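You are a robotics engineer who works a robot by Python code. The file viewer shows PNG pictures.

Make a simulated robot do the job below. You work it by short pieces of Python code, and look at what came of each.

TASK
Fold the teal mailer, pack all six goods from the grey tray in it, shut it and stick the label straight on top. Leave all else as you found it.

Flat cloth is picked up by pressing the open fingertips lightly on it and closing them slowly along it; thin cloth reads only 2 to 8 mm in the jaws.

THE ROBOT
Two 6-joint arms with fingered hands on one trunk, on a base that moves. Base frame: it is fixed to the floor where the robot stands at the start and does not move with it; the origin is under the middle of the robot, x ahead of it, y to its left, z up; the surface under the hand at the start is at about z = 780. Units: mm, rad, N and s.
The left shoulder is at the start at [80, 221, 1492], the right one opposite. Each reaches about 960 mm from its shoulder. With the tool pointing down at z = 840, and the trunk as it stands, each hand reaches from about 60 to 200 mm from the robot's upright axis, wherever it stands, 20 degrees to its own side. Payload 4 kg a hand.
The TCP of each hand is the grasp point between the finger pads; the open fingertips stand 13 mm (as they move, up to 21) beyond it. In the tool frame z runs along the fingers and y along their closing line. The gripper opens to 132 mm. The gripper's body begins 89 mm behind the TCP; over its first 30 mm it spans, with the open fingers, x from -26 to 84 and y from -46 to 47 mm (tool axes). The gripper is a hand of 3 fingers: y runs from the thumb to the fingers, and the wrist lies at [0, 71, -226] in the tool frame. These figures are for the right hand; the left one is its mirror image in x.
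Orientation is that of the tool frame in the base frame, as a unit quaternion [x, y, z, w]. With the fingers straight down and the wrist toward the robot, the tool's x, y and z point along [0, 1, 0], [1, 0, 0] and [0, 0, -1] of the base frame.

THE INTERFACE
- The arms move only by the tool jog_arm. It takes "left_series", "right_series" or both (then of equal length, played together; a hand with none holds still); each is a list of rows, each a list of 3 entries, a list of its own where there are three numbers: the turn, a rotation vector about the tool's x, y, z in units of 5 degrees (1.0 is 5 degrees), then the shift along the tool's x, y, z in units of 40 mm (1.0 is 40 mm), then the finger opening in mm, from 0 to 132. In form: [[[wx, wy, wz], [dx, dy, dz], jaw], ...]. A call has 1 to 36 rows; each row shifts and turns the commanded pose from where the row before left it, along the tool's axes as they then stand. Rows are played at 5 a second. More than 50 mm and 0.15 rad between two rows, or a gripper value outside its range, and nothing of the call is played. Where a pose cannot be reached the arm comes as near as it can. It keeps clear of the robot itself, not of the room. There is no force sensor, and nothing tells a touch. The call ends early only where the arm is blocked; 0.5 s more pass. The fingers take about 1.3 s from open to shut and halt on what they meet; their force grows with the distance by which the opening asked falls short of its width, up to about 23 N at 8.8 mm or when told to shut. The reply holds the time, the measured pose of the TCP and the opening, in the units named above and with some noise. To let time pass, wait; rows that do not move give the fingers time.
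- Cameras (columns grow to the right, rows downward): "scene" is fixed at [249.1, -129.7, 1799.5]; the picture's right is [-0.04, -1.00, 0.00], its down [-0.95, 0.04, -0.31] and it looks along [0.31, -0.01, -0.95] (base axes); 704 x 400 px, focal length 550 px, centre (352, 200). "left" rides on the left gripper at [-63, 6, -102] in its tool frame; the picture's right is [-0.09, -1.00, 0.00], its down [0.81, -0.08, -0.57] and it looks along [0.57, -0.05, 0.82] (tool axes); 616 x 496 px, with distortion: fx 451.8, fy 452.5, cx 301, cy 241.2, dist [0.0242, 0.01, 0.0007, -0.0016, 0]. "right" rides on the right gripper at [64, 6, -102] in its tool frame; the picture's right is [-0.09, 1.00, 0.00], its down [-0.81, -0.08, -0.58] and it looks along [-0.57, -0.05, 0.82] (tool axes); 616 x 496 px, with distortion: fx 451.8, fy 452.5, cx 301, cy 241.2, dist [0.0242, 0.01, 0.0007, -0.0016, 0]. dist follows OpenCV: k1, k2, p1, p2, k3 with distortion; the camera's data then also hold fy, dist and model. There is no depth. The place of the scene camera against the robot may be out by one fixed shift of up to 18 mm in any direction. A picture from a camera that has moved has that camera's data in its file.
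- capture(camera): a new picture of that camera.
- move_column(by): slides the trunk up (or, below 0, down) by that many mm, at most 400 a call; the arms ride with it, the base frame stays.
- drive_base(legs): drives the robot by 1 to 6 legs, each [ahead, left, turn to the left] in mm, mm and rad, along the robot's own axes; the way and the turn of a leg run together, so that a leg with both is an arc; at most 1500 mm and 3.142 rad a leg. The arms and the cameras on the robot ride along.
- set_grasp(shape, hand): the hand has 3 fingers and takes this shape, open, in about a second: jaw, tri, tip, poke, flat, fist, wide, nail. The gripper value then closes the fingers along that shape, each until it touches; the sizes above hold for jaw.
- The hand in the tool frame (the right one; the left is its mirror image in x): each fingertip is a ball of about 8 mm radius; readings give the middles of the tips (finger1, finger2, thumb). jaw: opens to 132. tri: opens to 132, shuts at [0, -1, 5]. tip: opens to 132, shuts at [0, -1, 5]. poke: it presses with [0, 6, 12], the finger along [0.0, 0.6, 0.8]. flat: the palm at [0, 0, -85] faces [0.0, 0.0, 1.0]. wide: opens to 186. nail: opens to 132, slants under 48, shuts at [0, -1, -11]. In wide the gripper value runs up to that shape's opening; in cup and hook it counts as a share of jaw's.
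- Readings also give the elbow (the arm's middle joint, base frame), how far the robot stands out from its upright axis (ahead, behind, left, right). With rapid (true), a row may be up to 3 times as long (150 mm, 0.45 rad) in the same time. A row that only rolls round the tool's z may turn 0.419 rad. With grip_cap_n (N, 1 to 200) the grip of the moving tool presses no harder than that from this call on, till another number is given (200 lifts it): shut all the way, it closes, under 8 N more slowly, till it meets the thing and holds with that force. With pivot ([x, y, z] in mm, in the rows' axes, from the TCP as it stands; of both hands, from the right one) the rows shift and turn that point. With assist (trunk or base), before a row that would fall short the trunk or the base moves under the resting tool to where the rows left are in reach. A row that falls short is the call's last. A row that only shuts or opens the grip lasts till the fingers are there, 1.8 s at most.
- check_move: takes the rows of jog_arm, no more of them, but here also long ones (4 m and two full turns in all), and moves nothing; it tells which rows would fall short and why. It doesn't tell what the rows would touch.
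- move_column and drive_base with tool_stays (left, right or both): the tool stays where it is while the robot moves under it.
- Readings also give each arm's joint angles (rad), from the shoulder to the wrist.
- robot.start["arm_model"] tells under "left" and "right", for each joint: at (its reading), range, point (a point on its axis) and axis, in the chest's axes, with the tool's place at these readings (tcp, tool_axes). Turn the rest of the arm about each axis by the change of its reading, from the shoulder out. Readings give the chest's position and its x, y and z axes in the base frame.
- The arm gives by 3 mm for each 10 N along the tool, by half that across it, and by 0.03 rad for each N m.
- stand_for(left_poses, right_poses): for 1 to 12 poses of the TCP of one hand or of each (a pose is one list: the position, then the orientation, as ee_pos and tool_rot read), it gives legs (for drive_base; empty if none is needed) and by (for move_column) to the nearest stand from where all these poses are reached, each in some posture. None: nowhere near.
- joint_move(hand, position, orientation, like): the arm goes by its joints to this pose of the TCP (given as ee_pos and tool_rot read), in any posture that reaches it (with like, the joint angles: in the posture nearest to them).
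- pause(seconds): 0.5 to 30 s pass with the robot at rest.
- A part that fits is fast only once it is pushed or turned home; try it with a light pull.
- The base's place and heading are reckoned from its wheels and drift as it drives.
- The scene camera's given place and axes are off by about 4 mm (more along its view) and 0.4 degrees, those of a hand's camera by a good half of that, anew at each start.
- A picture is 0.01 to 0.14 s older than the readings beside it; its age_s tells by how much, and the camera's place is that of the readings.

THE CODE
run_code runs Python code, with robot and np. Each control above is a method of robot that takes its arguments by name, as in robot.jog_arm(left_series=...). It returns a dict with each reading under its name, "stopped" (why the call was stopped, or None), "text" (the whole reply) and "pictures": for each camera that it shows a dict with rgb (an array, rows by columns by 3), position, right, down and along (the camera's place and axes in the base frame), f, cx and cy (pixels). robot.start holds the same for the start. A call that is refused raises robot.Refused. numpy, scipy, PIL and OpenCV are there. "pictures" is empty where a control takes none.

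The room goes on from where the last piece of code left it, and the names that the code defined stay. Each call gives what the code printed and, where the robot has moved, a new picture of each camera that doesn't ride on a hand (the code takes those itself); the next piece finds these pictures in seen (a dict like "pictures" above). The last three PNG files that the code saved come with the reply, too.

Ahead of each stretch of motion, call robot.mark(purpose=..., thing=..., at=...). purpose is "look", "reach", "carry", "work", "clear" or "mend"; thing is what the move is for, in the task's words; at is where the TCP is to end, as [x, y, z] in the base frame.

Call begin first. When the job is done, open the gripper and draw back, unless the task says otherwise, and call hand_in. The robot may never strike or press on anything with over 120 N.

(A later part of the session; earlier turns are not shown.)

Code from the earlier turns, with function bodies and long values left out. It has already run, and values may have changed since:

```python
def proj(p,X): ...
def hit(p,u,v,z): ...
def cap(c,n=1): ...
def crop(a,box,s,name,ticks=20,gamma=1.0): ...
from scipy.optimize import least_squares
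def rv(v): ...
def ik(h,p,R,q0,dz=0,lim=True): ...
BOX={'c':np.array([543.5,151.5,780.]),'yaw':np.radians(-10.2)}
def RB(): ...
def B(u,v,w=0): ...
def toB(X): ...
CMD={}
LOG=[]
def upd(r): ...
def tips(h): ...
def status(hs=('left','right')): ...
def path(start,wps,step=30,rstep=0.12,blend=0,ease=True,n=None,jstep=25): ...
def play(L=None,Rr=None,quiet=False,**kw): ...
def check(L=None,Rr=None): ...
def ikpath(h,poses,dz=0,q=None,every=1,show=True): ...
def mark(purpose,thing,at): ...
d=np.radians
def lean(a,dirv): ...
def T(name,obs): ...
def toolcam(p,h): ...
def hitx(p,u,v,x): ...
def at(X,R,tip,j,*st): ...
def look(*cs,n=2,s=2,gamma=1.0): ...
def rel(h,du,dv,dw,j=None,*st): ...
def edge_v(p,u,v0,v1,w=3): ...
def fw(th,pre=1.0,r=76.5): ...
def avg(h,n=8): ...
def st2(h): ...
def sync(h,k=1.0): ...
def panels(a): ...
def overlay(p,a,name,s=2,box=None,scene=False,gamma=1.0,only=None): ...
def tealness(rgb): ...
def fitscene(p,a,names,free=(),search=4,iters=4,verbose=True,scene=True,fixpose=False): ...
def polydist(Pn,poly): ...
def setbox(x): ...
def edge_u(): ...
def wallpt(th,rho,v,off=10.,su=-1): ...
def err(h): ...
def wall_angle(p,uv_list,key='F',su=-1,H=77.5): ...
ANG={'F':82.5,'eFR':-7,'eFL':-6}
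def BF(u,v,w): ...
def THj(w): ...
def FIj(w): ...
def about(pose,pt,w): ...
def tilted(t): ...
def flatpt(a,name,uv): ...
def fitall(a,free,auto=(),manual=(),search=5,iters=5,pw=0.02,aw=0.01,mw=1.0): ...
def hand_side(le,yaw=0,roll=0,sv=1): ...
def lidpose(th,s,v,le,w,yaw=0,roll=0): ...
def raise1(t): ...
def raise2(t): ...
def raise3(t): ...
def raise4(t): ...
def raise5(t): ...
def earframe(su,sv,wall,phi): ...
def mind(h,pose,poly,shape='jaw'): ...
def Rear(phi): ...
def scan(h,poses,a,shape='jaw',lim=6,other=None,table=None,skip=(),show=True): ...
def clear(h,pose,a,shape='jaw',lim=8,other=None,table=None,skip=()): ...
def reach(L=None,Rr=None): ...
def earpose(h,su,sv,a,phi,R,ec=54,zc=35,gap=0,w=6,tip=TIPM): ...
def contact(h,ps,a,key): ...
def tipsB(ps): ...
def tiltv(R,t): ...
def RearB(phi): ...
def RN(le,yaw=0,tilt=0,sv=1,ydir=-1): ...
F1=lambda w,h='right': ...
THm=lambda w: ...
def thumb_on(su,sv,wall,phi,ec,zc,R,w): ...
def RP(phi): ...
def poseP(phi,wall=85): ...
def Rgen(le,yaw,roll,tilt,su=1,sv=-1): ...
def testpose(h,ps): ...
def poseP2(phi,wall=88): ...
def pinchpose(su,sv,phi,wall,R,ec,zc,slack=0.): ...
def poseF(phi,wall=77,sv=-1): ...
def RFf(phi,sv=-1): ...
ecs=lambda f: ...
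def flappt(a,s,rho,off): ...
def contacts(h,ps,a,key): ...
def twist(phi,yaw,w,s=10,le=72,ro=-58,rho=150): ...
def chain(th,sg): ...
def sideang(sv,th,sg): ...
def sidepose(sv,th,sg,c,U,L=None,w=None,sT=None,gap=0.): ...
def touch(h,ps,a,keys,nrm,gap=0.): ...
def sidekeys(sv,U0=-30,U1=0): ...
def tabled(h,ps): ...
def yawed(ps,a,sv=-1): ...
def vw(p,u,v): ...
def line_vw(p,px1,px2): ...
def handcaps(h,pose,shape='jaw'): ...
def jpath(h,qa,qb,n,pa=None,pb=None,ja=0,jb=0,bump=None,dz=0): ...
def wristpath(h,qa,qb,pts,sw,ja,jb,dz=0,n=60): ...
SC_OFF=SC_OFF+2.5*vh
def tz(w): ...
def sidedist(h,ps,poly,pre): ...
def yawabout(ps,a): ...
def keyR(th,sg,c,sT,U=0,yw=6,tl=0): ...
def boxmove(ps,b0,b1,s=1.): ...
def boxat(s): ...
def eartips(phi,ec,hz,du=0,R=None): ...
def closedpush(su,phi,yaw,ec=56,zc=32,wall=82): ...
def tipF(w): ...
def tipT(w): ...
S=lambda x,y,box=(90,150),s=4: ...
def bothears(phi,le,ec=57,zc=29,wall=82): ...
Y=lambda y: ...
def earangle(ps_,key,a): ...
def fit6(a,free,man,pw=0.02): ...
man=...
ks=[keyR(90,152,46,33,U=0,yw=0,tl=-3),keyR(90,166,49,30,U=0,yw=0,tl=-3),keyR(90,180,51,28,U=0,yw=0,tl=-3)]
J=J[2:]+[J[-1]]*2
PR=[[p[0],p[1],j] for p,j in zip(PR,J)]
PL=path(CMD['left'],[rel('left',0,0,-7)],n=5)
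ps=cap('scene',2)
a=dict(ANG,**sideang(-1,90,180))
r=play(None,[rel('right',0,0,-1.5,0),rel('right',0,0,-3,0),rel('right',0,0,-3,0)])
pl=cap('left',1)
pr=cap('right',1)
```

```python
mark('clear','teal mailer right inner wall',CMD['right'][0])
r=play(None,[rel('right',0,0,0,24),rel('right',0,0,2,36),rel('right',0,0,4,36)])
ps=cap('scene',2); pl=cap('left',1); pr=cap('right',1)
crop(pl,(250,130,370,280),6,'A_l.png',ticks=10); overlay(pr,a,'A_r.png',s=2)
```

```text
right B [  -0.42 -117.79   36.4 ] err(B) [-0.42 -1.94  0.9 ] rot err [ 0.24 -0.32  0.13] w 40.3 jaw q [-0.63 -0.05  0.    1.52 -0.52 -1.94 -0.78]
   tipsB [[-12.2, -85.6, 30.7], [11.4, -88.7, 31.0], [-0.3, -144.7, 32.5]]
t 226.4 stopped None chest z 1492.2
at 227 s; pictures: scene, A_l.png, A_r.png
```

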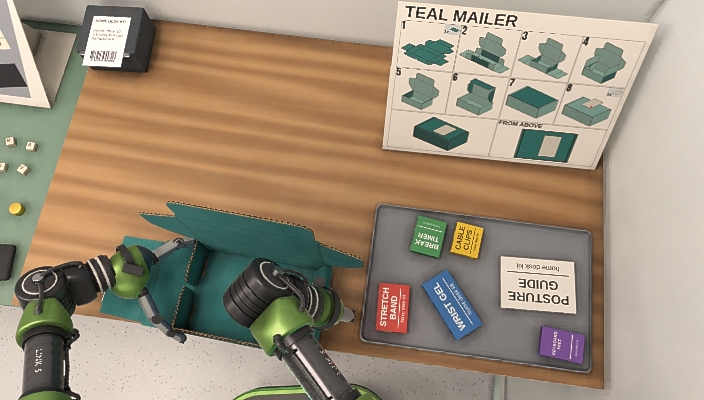

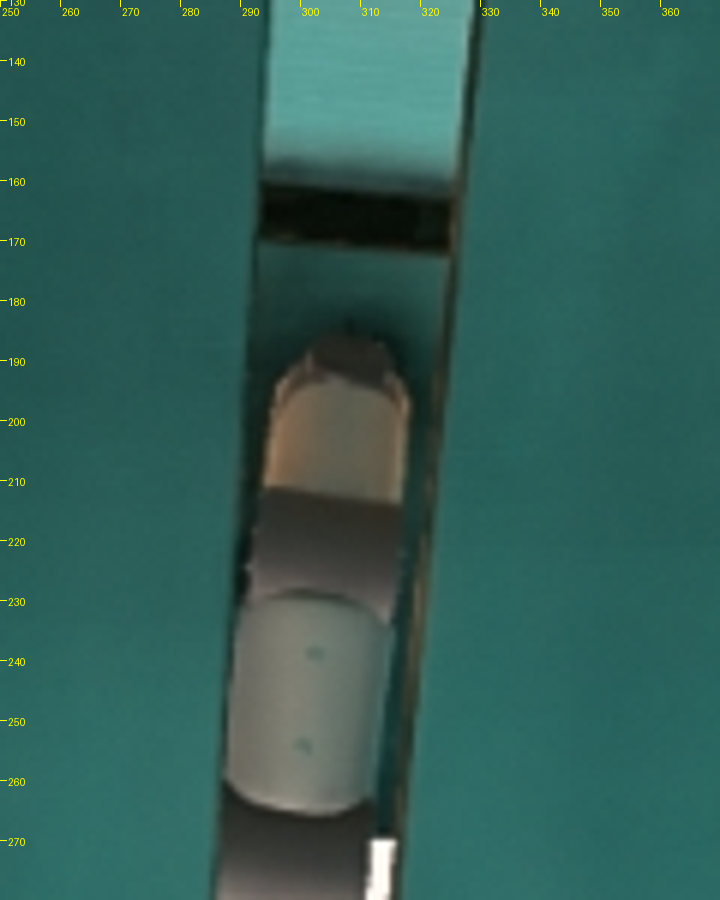

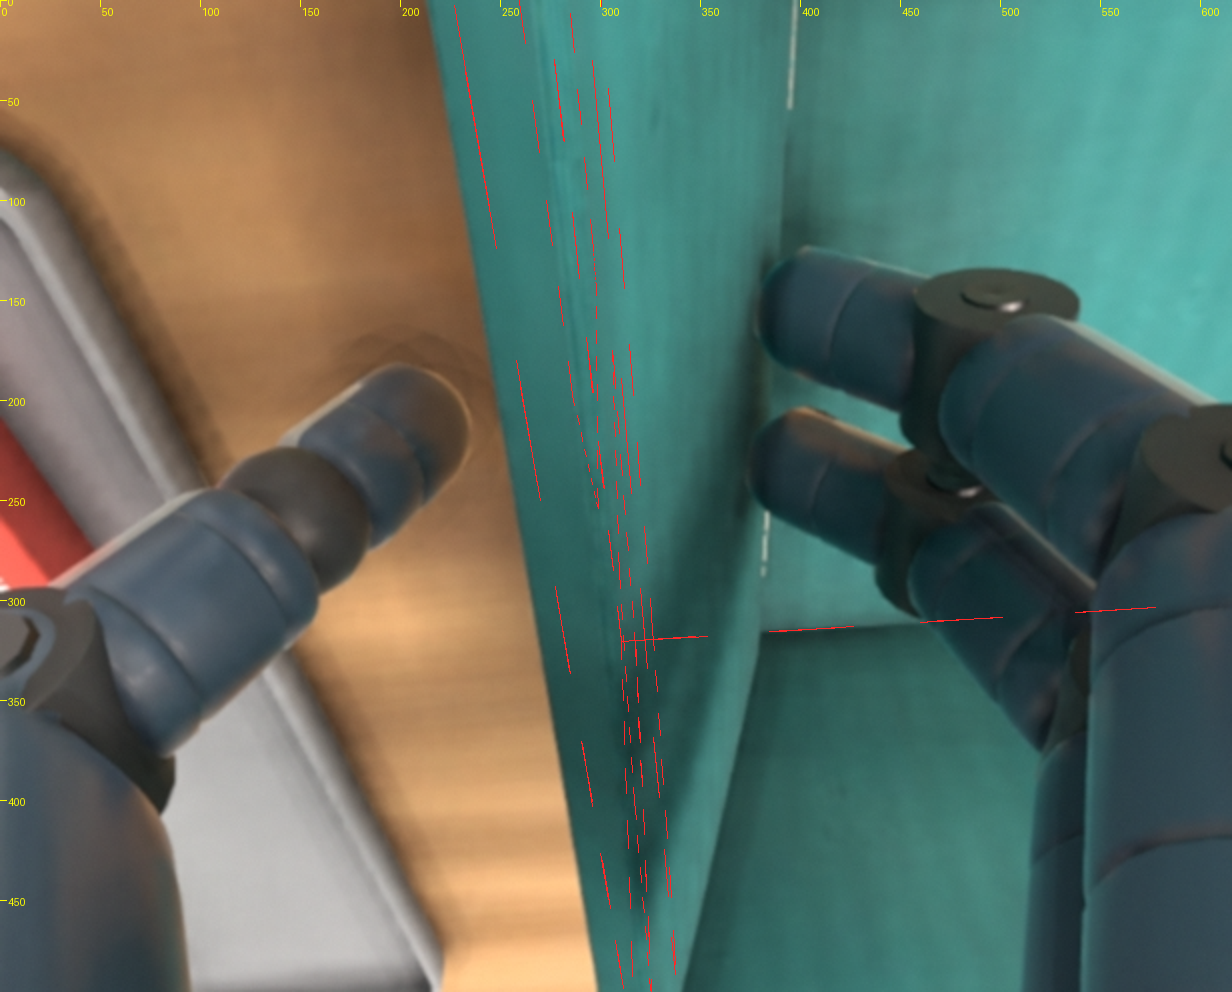

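```python
mark('work','teal mailer right inner wall',CMD['right'][0])
c=CMD['right']; tgt=[B(0,-116,36),c[1],0.]
r=play(None,[[tgt[0],c[1],22],[tgt[0],c[1],10],tgt,tgt],grip_cap_n=11)
r=upd(robot.pause(seconds=0.8)); status()
ps=cap('scene',2); pl=cap('left',1); pr=cap('right',1)
crop(pl,(250,130,370,280),6,'A_l.png',ticks=10); overlay(pr,a,'A_r.png',s=2)
for yy in (20,60,100,280,310):
    row=pr['rgb'][yy,200:360].astype(float).sum(1); g=np.abs(np.diff(row)); print(yy,[(int(i+200.5),int(g[i])) for i in np.argsort(-g)[:6]])
```

```text
right B [  -0.35 -118.09   37.3 ] err(B) [-0.35 -2.09  1.3 ] rot err [ 0.24 -0.32  0.13] w 16.1 jaw q [-0.63 -0.05  0.    1.52 -0.52 -1.95 -0.78]
   tipsB [[-12.8, -104.5, 32.0], [11.9, -104.7, 34.3], [-0.1, -129.8, 35.0]]
t 228.9 stopped None chest z 1492.2
left B [  3.86 107.18  37.2 ] err(B) [ 1.7   2.39 -0.3 ] rot err [-0.07  0.06  0.08] w 164.4 wide q [ 0.37  0.03  0.    1.08 -1.86  1.26 -0.74]
   tipsB [[-82.0, 117.2, 28.4], [-85.9, 106.9, 50.5], [95.6, 112.2, 40.1]]
right B [  -0.37 -117.99   37.3 ] err(B) [-0.37 -1.99  1.3 ] rot err [ 0.24 -0.32  0.13] w 15.6 jaw q [-0.63 -0.05  0.    1.52 -0.52 -1.95 -0.78]
   tipsB [[-12.0, -105.2, 33.2], [11.9, -104.6, 34.3], [-0.1, -129.7, 35.0]]
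t 229.7 stopped None chest z 1492.2
20 [(321, 37), (322, 26), (319, 22), (238, 21), (234, 18), (290, 17)]
60 [(320, 15), (294, 13), (309, 12), (293, 11), (300, 11), (321, 10)]
100 [(322, 23), (321, 17), (323, 16), (296, 15), (307, 14), (250, 13)]
280 [(230, 61), (229, 61), (272, 51), (231, 41), (228, 34), (273, 33)]
310 [(200, 75), (201, 75), (202, 66), (277, 64), (276, 56), (278, 27)]
at 230 s; pictures: scene, A_l.png, A_r.png
```

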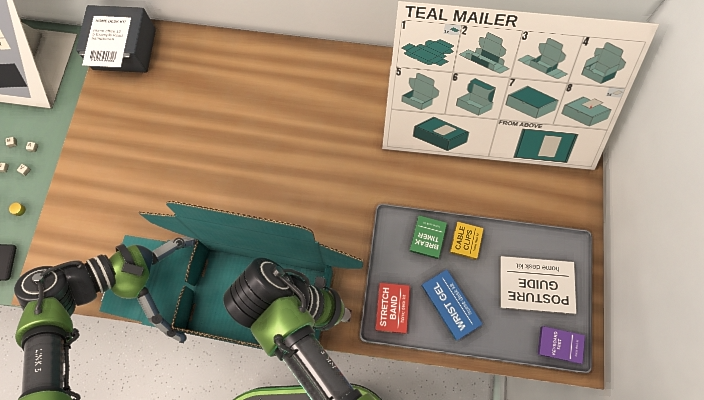

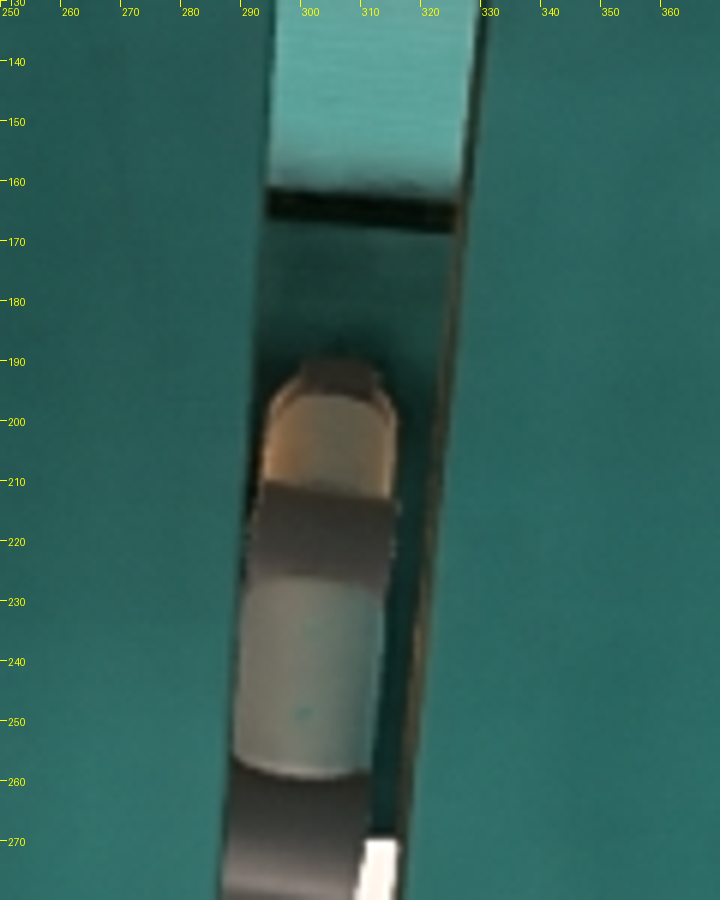

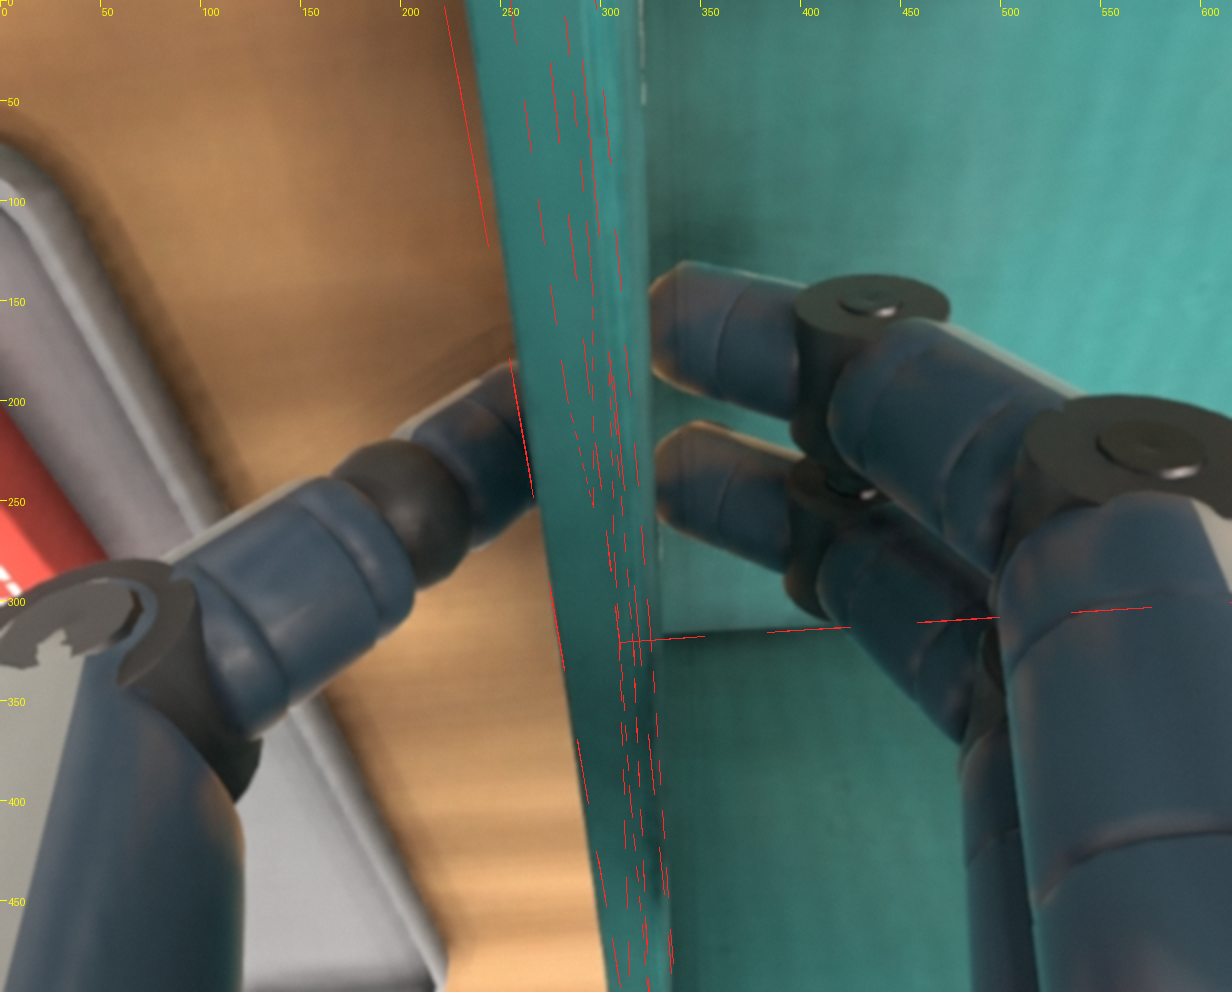

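```python
for px,w in (((321.5,35),3.5),((234,20),80),((238,20),80),((290,20),83),((294,60),83),((309,60),81),((272,280),80),((230,280),0)):
    print(px,w,toB(hit(pr,px[0],px[1],780+w)))
print('cam',toB(pr['position']))
crop(pr,(200,0,380,180),6,'A_r.png',ticks=10)
RP2=RN(60,sv=-1)
for yaw in (0,15):
  for wd in (100,):
    R=rv([0,0,d(yaw)])@RP2
    p=at(B(-48,-114,91),R,tipT(wd),wd)
    print(yaw,toB(p[0]),clear('left',p,dict(ANG,**sideang(-1,90,180)),lim=14,other=('right',CMD['right']),table=-70)); ikpath('left',path(CMD['left'],[[B(0,150,60),RP2,186],[B(-40,100,130),R,150],[p[0]+[0,0,25],R,wd],p]))
```

```text
(321.5, 35) 3.5 [ -35.9 -107.5    3.5]
(234, 20) 80 [ -57.6  -119.16   80.  ]
(238, 20) 80 [ -57.56 -118.72   80.  ]
(290, 20) 83 [ -57.7  -112.94   83.  ]
(294, 60) 83 [ -53.69 -112.93   83.  ]
(309, 60) 81 [ -52.94 -111.3    81.  ]
(272, 280) 80 [ -18.44 -120.18   80.  ]
(230, 280) 0 [  54.16 -150.27    0.  ]
cam [ -68.89 -111.23  134.3 ]
0 [-107.   -110.1    93.25] [(0.5, 'thd', 'iR'), (0.5, 'thd', 'rR'), (2.1, 'thd', 'sR'), (7.7, 'thd', 'eFR'), (12.0, 'thm', 'Of1p'), (12.9, 'thm', 'iR'), (12.9, 'thm', 'rR'), (14.1, 'thd', 'Of1p')]
left ik err max 0.0 at 4 min [-0.39 -0.49  0.    1.08 -1.94  0.58 -0.73] max [ 0.47  0.05  0.    1.77 -1.75  1.39 -0.32] end [-0.39 -0.46  0.    1.68 -1.75  0.58 -0.41]
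15 [-106.   -125.51   93.25] [(0.5, 'thd', 'iR'), (0.5, 'thd', 'rR'), (2.1, 'thd', 'sR'), (7.7, 'thd', 'eFR'), (12.4, 'thp', 'Ocam'), (12.5, 'thm', 'Ocam'), (12.5, 'thm', 'iR'), (12.5, 'thm', 'rR')]
left ik err max 0.0 at 14 min [-0.74 -0.58  0.    1.08 -2.8   0.02 -0.73] max [ 0.48  0.05  0.    1.83 -1.82  1.34  0.87] end [-0.74 -0.54  0.    1.72 -1.86  0.02 -0.07]
at 230 s; pictures: A_r.png
```

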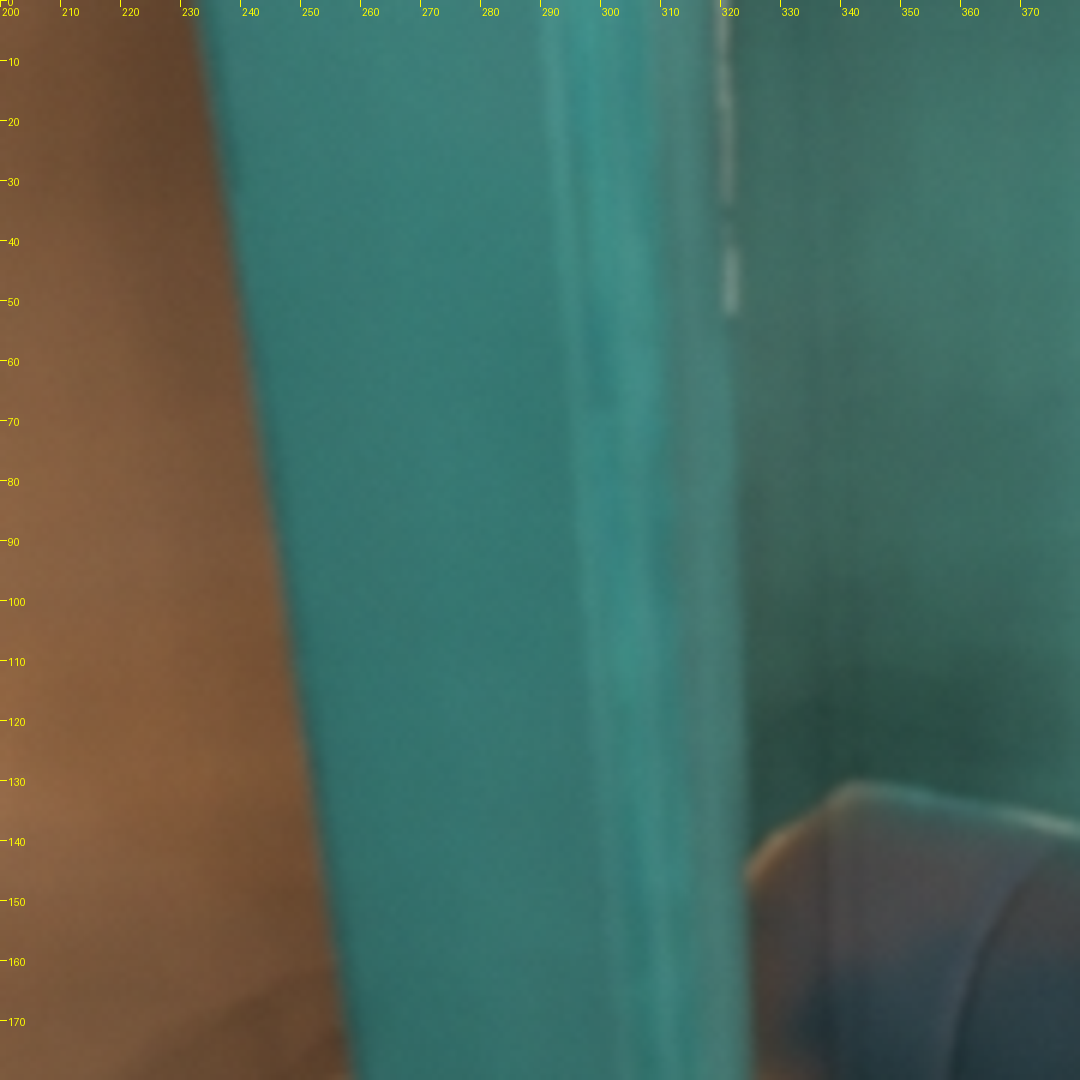

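```python
ANG.update(sideang(-1,90,177)); ANG.update(rR=66,iR=111)
R=RN(60,sv=-1); wd=100
hov=at(B(-46,-114,100),R,tipT(wd),wd)
wps=[[B(0,120,40),R,186],[B(-14,146,52),R,175],[B(-52,146,92),R,140],[B(-98,70,122),R,105],[hov[0]+RB()@[0,30,12],R,wd],hov]
Pa=[[CMD['left'][0],CMD['left'][1],186.]]+path([CMD['left'][0],CMD['left'][1],186.],wps,step=32,blend=0.6)
print(len(Pa)); scan('left',Pa[2:],dict(ANG,F=88,B=88),lim=10,other=('right',[CMD['right']]),table=-66)
ikpath('left',Pa); print(reach(Pa))
```

```text
14
left near: [(6.7, 11, 'thd', 'iR'), (6.7, 11, 'thd', 'rR'), (9.0, 10, 'thm', 'Of1p'), (9.2, 10, 'thd', 'Of1p'), (11.0, 11, 'thm', 'Ocam'), (13.0, 11, 'thd', 'Ocam'), (14.6, 11, 'thp', 'Ocam'), (15.6, 11, 'thp', 'Obody')]
left ik err max 0.0 at 4 min [-0.39 -0.49  0.    1.06 -1.95  0.59 -0.75] max [ 0.56  0.04  0.    1.76 -1.79  1.47 -0.36] end [-0.39 -0.47  0.    1.71 -1.79  0.59 -0.36]
left hand would fall short: row 9, 10, 11, 12, 13, 14 (row 9: the arm would meet the robot's body; short by 9.0 mm and 0.0 rad; another posture of the arm reaches the last pose; with assist the robot looks for a place from which the rows are in reach)
False
at 230 s; pictures: scene
```

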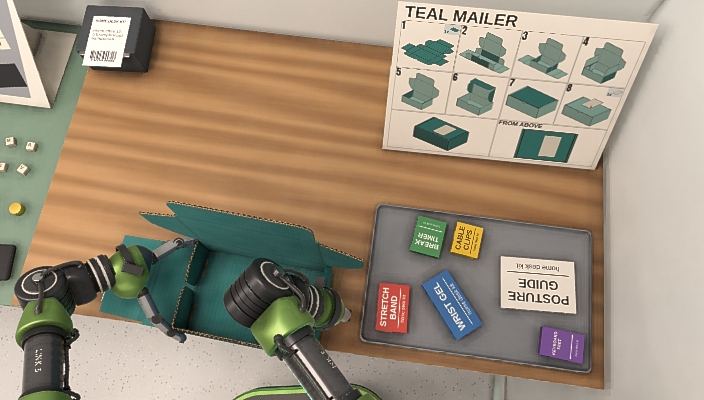

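```python
q0=np.array([-0.39,-0.46,0,1.68,-1.75,0.58,-0.41])
for le in (60,68):
  for yaw in (-8,-15,-22):
    for wd in (60,100):
        R=rv([0,0,d(yaw)])@RN(le,sv=-1); out=[]
        for w_ in (100,88):
            p=at(B(-52,-114,w_),R,tipT(wd),wd); q,e=ik('left',p[0],p[1],q0)
            out.append([c for c in clear('left',p,dict(ANG,F=88,B=88),lim=12,other=('right',CMD['right']),table=-66,skip=('iR','rR','sR','eFR')) if c[0]<14][:3])
        print(le,yaw,wd,np.round(q,2),round(e,1),out)
```

```text
60 -8 60 [-0.3  -0.36  0.    1.6  -1.81  0.8  -0.43] 0.0 [[(-1.5, 'thm', 'Of1p'), (-0.8, 'thp', 'Of1p'), (0.9, 'thp', 'Obody')], [(-10.3, 'cam', 'F'), (-3.5, 'thp', 'Of1p'), (-2.8, 'thm', 'Of1p')]]
60 -8 100 [-0.29 -0.41  0.    1.64 -1.8   0.81 -0.46] 0.0 [[(5.2, 'cam', 'F'), (9.3, 'thm', 'Ocam'), (10.7, 'thd', 'Ocam')], [(-3.5, 'cam', 'F'), (10.2, 'stalk', 'F'), (12.6, 'thm', 'Of1p')]]
60 -15 60 [-0.25 -0.29  0.    1.56 -1.84  0.96 -0.46] 0.0 [[(-5.9, 'thm', 'Of1p'), (-5.6, 'thp', 'Of1p'), (-3.1, 'thp', 'Obody')], [(-8.6, 'thp', 'Of1p'), (-7.5, 'thm', 'Of1p'), (2.5, 'cam', 'F')]]
60 -15 100 [-0.23 -0.34  0.    1.59 -1.84  0.98 -0.48] 0.0 [[(0.7, 'cam', 'F'), (9.1, 'thm', 'Of1p'), (10.4, 'thm', 'Ocam')], [(-11.1, 'cam', 'F'), (2.9, 'stalk', 'F'), (9.1, 'thm', 'Of1p')]]
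60 -22 60 [-0.23 -0.23  0.    1.5  -1.87  1.1  -0.5 ] 0.0 [[(-10.4, 'thm', 'Of1p'), (-10.3, 'thp', 'Of1p'), (-6.9, 'thp', 'Obody')], [(-13.5, 'thp', 'Of1p'), (-12.2, 'thm', 'Of1p'), (2.9, 'thp', 'Obody')]]
60 -22 100 [-0.2  -0.27  0.    1.54 -1.87  1.12 -0.51] 0.0 [[(5.6, 'thm', 'Of1p'), (6.7, 'thp', 'Of1p'), (7.6, 'thp', 'Obody')], [(1.0, 'cam', 'F'), (4.8, 'thp', 'Of1p'), (5.1, 'thm', 'Of1p')]]
68 -8 60 [-0.23 -0.32  0.    1.48 -1.63  0.9  -0.55] 0.0 [[(-15.3, 'cam', 'F'), (-1.6, 'stalk', 'F'), (-1.4, 'thm', 'Of1p')], [(-16.8, 'cam', 'F'), (-3.5, 'stalk', 'F'), (-3.1, 'thp', 'Of1p')]]
68 -8 100 [-0.22 -0.37  0.    1.51 -1.62  0.91 -0.57] 0.0 [[(-6.0, 'cam', 'F'), (7.6, 'stalk', 'F'), (11.9, 'thm', 'Ocam')], [(-6.1, 'cam', 'F'), (7.1, 'stalk', 'F'), (12.6, 'thm', 'Of1p')]]
68 -15 60 [-0.2  -0.25  0.    1.43 -1.69  1.05 -0.54] 0.0 [[(-5.9, 'thm', 'Of1p'), (-5.3, 'thp', 'Of1p'), (0.4, 'cam', 'F')], [(-8.5, 'thp', 'Of1p'), (-7.5, 'thm', 'Of1p'), (-0.2, 'cam', 'F')]]
68 -15 100 [-0.17 -0.3   0.    1.46 -1.69  1.07 -0.56] 0.0 [[(-17.1, 'cam', 'F'), (-3.2, 'stalk', 'F'), (8.8, 'thm', 'Of1p')], [(-19.5, 'cam', 'F'), (-6.0, 'stalk', 'F'), (8.8, 'thm', 'Of1p')]]
68 -22 60 [-0.18 -0.18  0.    1.36 -1.74  1.17 -0.55] 0.0 [[(-10.7, 'thm', 'Of1p'), (-10.2, 'thp', 'Of1p'), (-1.3, 'thp', 'Obody')], [(-13.7, 'thp', 'Of1p'), (-12.6, 'thm', 'Of1p'), (5.5, 'thp', 'Of1m')]]
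68 -22 100 [-0.15 -0.22  0.    1.4  -1.75  1.2  -0.57] 0.0 [[(-1.5, 'cam', 'F'), (5.1, 'thm', 'Of1p'), (6.4, 'thp', 'Of1p')], [(-2.1, 'cam', 'F'), (4.3, 'thp', 'Of1p'), (4.6, 'thm', 'Of1p')]]
at 230 s; pictures: none, as the robot has not moved
```

```python
for le in (46,50,54):
  for yaw in (-10,-16,-22):
    for wd in (100,120):
        R=rv([0,0,d(yaw)])@RN(le,sv=-1); out=[]
        for w_ in (100,88):
            p=at(B(-50,-114,w_),R,tipT(wd),wd); q,e=ik('left',p[0],p[1],q0)
            out.append([c for c in clear('left',p,dict(ANG,F=88,B=88),lim=12,other=('right',CMD['right']),table=-66,skip=('iR','rR','sR','eFR')) if c[0]<12][:2])
        print(le,yaw,wd,np.round(q[[0,1,4]],2),round(e,1),out)
```

```text
46 -10 100 [-0.43 -0.43 -2.2 ] 0.0 [[(5.3, 'thm', 'Ocam'), (7.1, 'thp', 'Obody')], [(10.0, 'thm', 'Of1p'), (10.4, 'thp', 'Of1p')]]
46 -10 120 [-0.44 -0.46 -2.19] 0.0 [[(2.1, 'thm', 'Ocam'), (4.2, 'thp', 'Ocam')], [(8.2, 'thp', 'Ocam'), (9.2, 'thm', 'Ocam')]]
46 -16 100 [-0.37 -0.39 -2.15] 0.0 [[(2.4, 'neck', 'Owrist'), (3.5, 'body', 'Owrist')], [(6.9, 'thp', 'Of1p'), (7.3, 'thm', 'Of1p')]]
46 -16 120 [-0.37 -0.41 -2.15] 0.0 [[(3.7, 'thm', 'Ocam'), (6.4, 'thp', 'Ocam')], [(10.2, 'thp', 'Ocam'), (10.9, 'thm', 'Ocam')]]
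46 -22 100 [-0.33 -0.34 -2.13] 0.0 [[(-4.2, 'neck', 'Owrist'), (-1.4, 'body', 'Owrist')], [(2.6, 'neck', 'Owrist'), (3.4, 'thp', 'Of1p')]]
46 -22 120 [-0.32 -0.36 -2.12] 0.0 [[(3.7, 'neck', 'Owrist'), (4.8, 'body', 'Owrist')], [(10.1, 'neck', 'Owrist'), (11.4, 'thm', 'Of1p')]]
50 -10 100 [-0.38 -0.42 -2.07] 0.0 [[(7.0, 'thm', 'Ocam'), (8.6, 'thp', 'Obody')], [(9.9, 'thm', 'Of1p'), (10.8, 'thp', 'Of1p')]]
50 -10 120 [-0.38 -0.45 -2.06] 0.0 [[(4.1, 'thm', 'Ocam'), (6.9, 'thp', 'Ocam')], [(11.3, 'thp', 'Ocam'), (11.8, 'thm', 'Ocam')]]
50 -16 100 [-0.33 -0.37 -2.05] 0.0 [[(5.3, 'thp', 'Obody'), (7.0, 'thm', 'Of1p')], [(7.0, 'thm', 'Of1p'), (7.1, 'thp', 'Of1p')]]
50 -16 120 [-0.32 -0.4  -2.05] 0.0 [[(5.6, 'thm', 'Ocam'), (8.6, 'thd', 'Ocam')], [(11.5, 'cam', 'F')]]
50 -22 100 [-0.29 -0.32 -2.05] 0.0 [[(1.9, 'thp', 'Obody'), (2.6, 'neck', 'Owrist')], [(3.4, 'thp', 'Of1p'), (4.0, 'thm', 'Of1p')]]
50 -22 120 [-0.28 -0.34 -2.04] 0.0 [[(7.0, 'thm', 'Ocam'), (9.4, 'thd', 'Ocam')], [(11.1, 'thm', 'Of1p')]]
54 -10 100 [-0.33 -0.41 -1.96] 0.0 [[(8.6, 'thm', 'Ocam'), (9.4, 'thm', 'Of1p')], [(3.7, 'cam', 'F'), (9.8, 'thm', 'Of1p')]]
54 -10 120 [-0.33 -0.43 -1.95] 0.0 [[(5.9, 'thm', 'Ocam'), (8.8, 'thd', 'Ocam')], [(8.5, 'cam', 'F')]]
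54 -16 100 [-0.28 -0.36 -1.96] 0.0 [[(6.8, 'thm', 'Of1p'), (6.9, 'thp', 'Obody')], [(3.2, 'cam', 'F'), (6.9, 'thm', 'Of1p')]]
54 -16 120 [-0.27 -0.38 -1.96] 0.0 [[(7.4, 'thm', 'Ocam'), (9.6, 'thd', 'Ocam')], [(2.5, 'cam', 'F')]]
54 -22 100 [-0.25 -0.3  -1.97] 0.0 [[(3.5, 'thp', 'Obody'), (4.0, 'thm', 'Of1p')], [(3.2, 'thp', 'Of1p'), (3.7, 'thm', 'Of1p')]]
54 -22 120 [-0.24 -0.32 -1.97] 0.0 [[(8.7, 'thm', 'Ocam'), (10.1, 'thm', 'Of1p')], [(5.3, 'cam', 'F'), (10.6, 'thm', 'Of1p')]]
at 230 s; pictures: none, as the robot has not moved
```

```python
R0=CMD['left'][1]; R=rv([0,0,d(-20)])@RN(51,sv=-1); wd=120
hov=at(B(-50,-114,98),R,tipT(wd),wd); print(toB(hov[0]))
Rm=rv([0,0,d(-8)])@RN(55,sv=-1)
wps=[[B(0,120,40),R0,186],[B(-12,146,52),R0,178],[B(-48,144,96),Rm,145],[B(-84,70,122),rv([0,0,d(-18)])@RN(52,sv=-1),122],[hov[0]+RB()@[0,40,10],R,wd],hov]
Pa=[[CMD['left'][0],CMD['left'][1],186.]]+path([CMD['left'][0],CMD['left'][1],186.],wps,step=32,blend=0.6)
print(len(Pa)); scan('left',Pa[2:],dict(ANG,F=88,B=88),lim=10,other=('right',[CMD['right']]),table=-66)
ikpath('left',Pa); dn=[hov[0]-[0,0,16],R,wd]; print(reach(Pa+[dn]))
```

```text
[-113.64  -87.11  100.83]
14
left near: [(4.7, 11, 'thd', 'iR'), (4.7, 11, 'thd', 'rR'), (8.2, 11, 'thm', 'Ocam'), (8.5, 11, 'thd', 'sR'), (11.0, 11, 'thd', 'Ocam'), (11.3, 10, 'thm', 'Of1p'), (11.7, 11, 'thp', 'Ocam'), (12.2, 10, 'thd', 'Of1p')]
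left ik err max 0.0 at 13 min [-0.28 -0.37  0.    1.06 -2.06  1.01 -0.75] max [ 0.49  0.05  0.    1.76 -1.86  1.54 -0.4 ] end [-0.28 -0.37  0.    1.73 -2.04  1.01 -0.4 ]
True
at 230 s; pictures: scene
```

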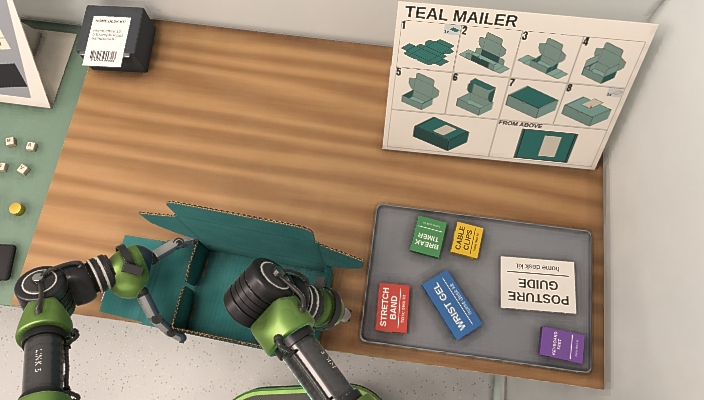

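```python
Pa=[[CMD['left'][0],CMD['left'][1],186.]]+path([CMD['left'][0],CMD['left'][1],186.],wps[:-1],step=32,blend=0.6)
mark('reach','teal mailer right wall top',hov[0])
r=play(Pa,grip_cap_n=200); status(['right']); print(r['left_fingertips'])
ps=cap('scene',2); pl=cap('left',1); pr=cap('right',1)
overlay(ps,ANG,'A_s.png',s=4,box=(90,150,390,370),scene=True)
overlay(pl,ANG,'A_l.png',s=2); overlay(pr,ANG,'A_r.png',s=2)
```

```text
left B [-112.7   -45.96  109.7 ] err(B) [ 0.95  1.15 -1.13] rot err [ 0.16 -0.11  0.22] w 120.6 wide q [-0.1  -0.38  0.    1.77 -2.05  1.16 -0.47]
   tipsB [[-176.1, -19.1, 97.2], [-180.6, -33.3, 115.7], [-48.1, -72.0, 107.0]]
t 233.6 stopped None chest z 1492.3
right B [  -0.34 -117.67   37.3 ] err(B) [-0.34 -1.67  1.3 ] rot err [ 0.24 -0.32  0.13] w 14.4 jaw q [-0.63 -0.05  0.    1.52 -0.52 -1.94 -0.78]
   tipsB [[-11.9, -104.9, 33.2], [11.9, -104.3, 34.3], [-0.1, -127.6, 35.7]]
t 233.6 stopped None chest z 1492.3
[[-12.0, 68.8, 4.9], [11.7, 68.2, 4.8], [-0.5, -69.6, 3.8]]
at 234 s; pictures: scene, A_s.png, A_l.png, A_r.png
```

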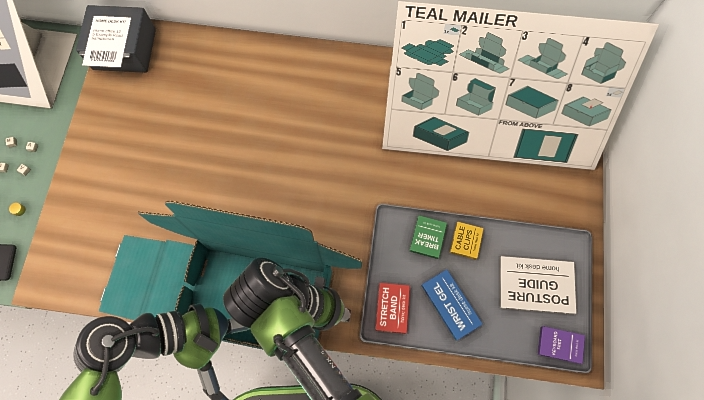

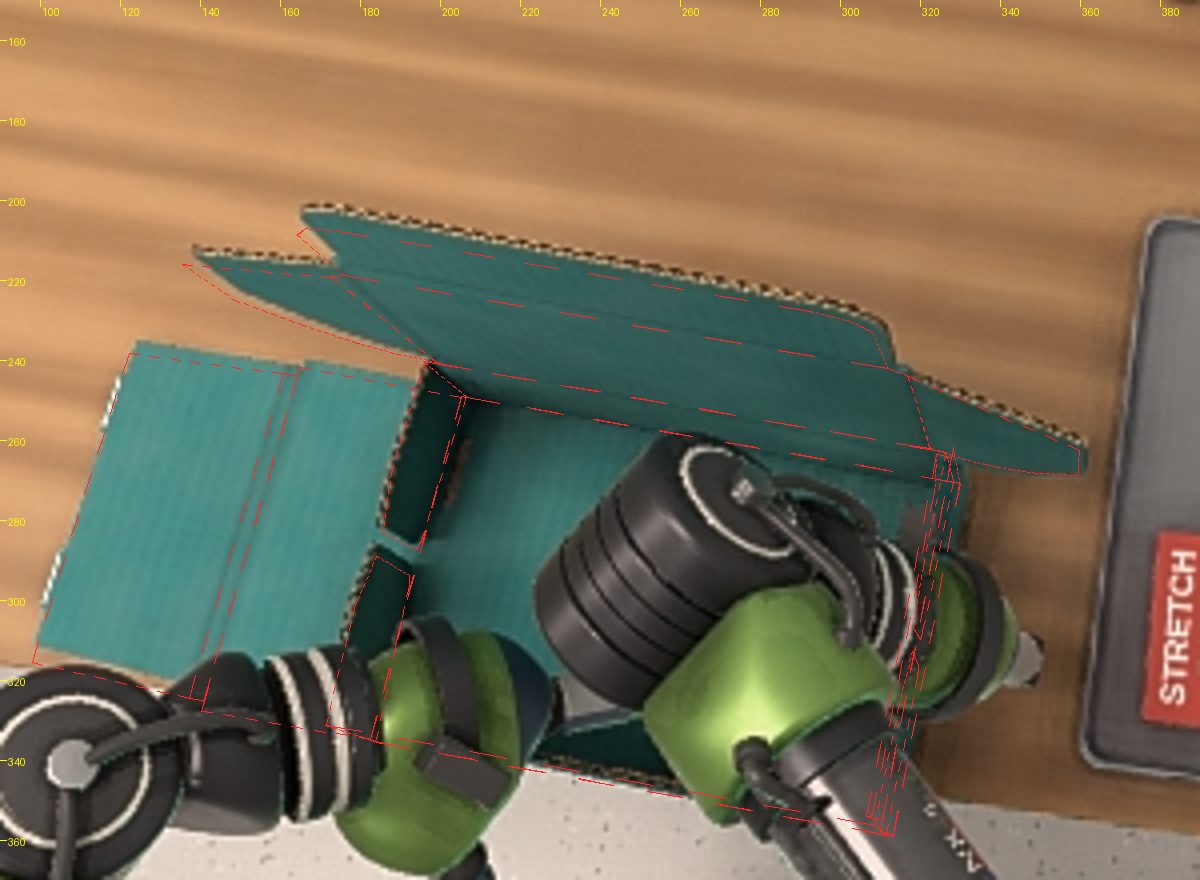

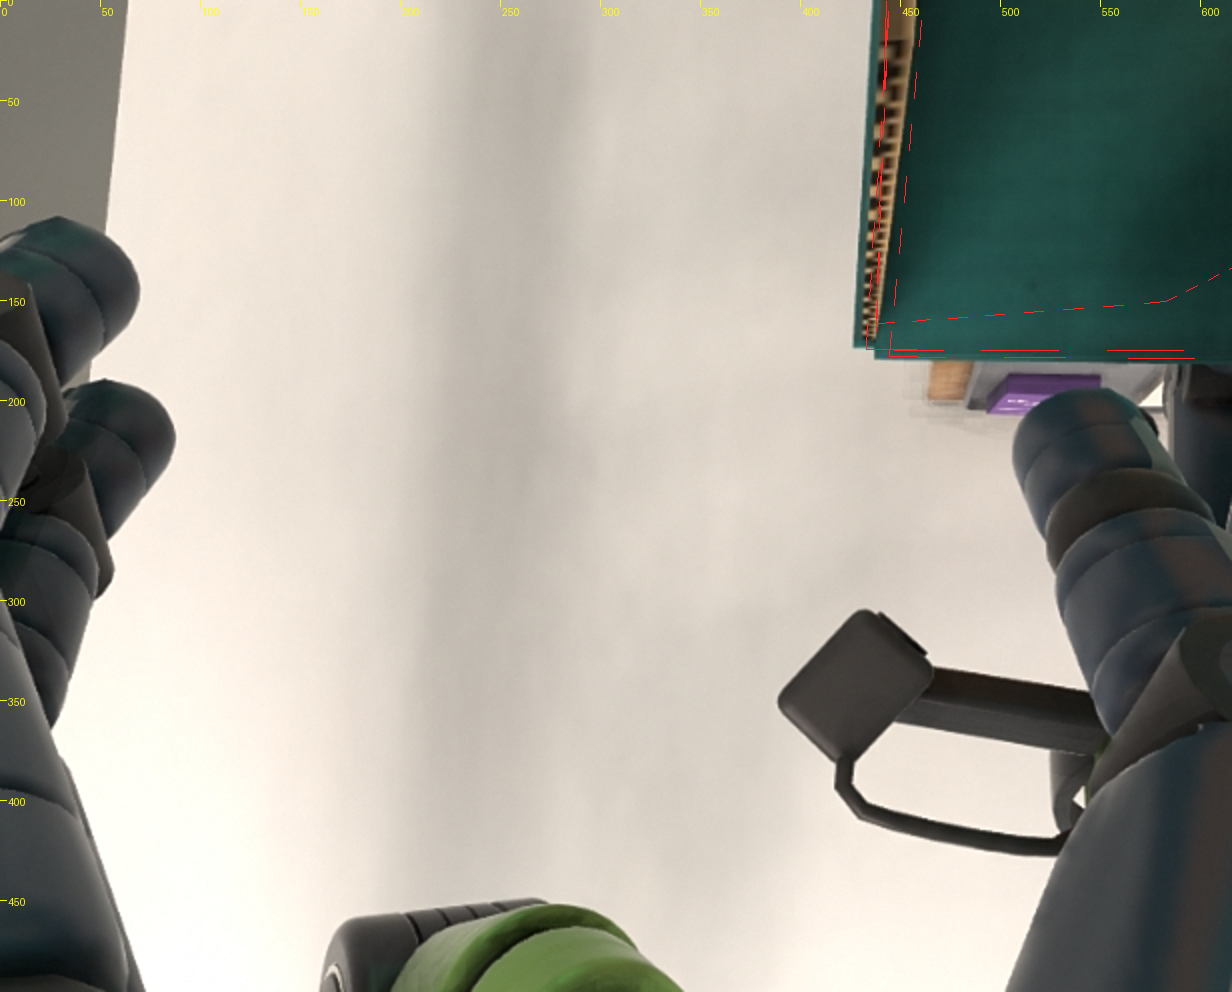

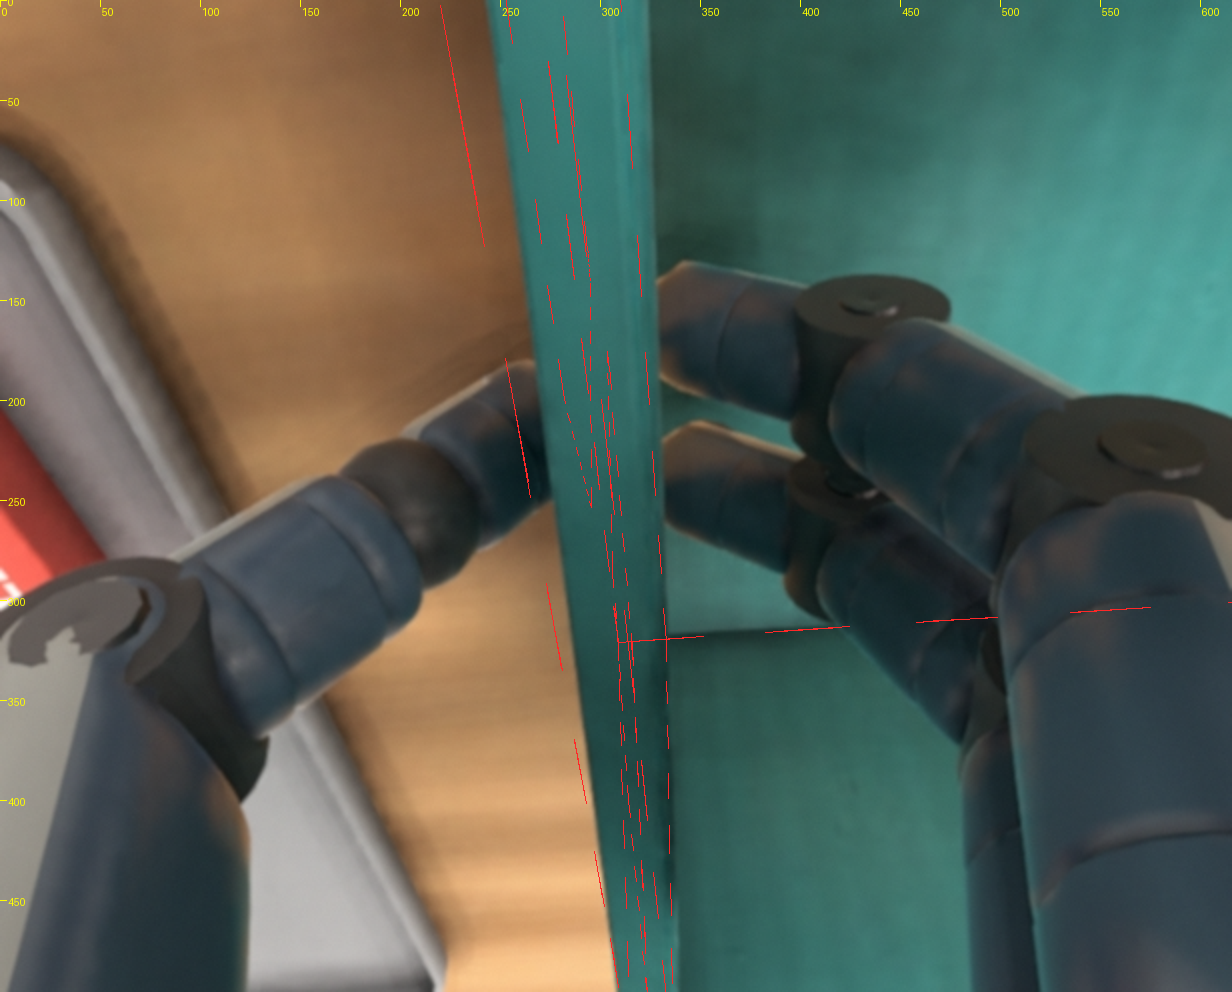

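```python
for px,w in (((257,100),80),((310,100),83),((326,100),82)): print(toB(hit(pr,px[0],px[1],780+w)))
TT=np.array([-0.5,-69.6,3.8])
hov=at(B(-50,-113.5,98.5),R,TT,wd)
play(path(CMD['left'],[hov],step=18))
pl=cap('left',1); pr=cap('right',1)
overlay(pl,ANG,'A_l.png',s=2); overlay(pr,ANG,'A_r.png',s=2)
print(proj(pr,tips('left')[2]),proj(pl,tips('left')[2]))
```

```text
[ -48.48 -117.79   80.  ]
[ -49.03 -111.31   83.  ]
[ -48.46 -109.43   82.  ]
left B [-112.43  -84.28   99.6 ] err(B) [ 2.07  2.93 -1.68] rot err [ 0.19 -0.15  0.17] w 120.6 wide q [-0.28 -0.37  0.    1.74 -2.04  1.   -0.4 ]
   tipsB [[-175.8, -57.4, 87.1], [-180.4, -71.6, 105.5], [-47.8, -110.4, 96.9]]
t 235.0 stopped None chest z 1492.3
[324.81 167.56] [549.03 222.91]
at 235 s; pictures: scene, A_l.png, A_r.png
```

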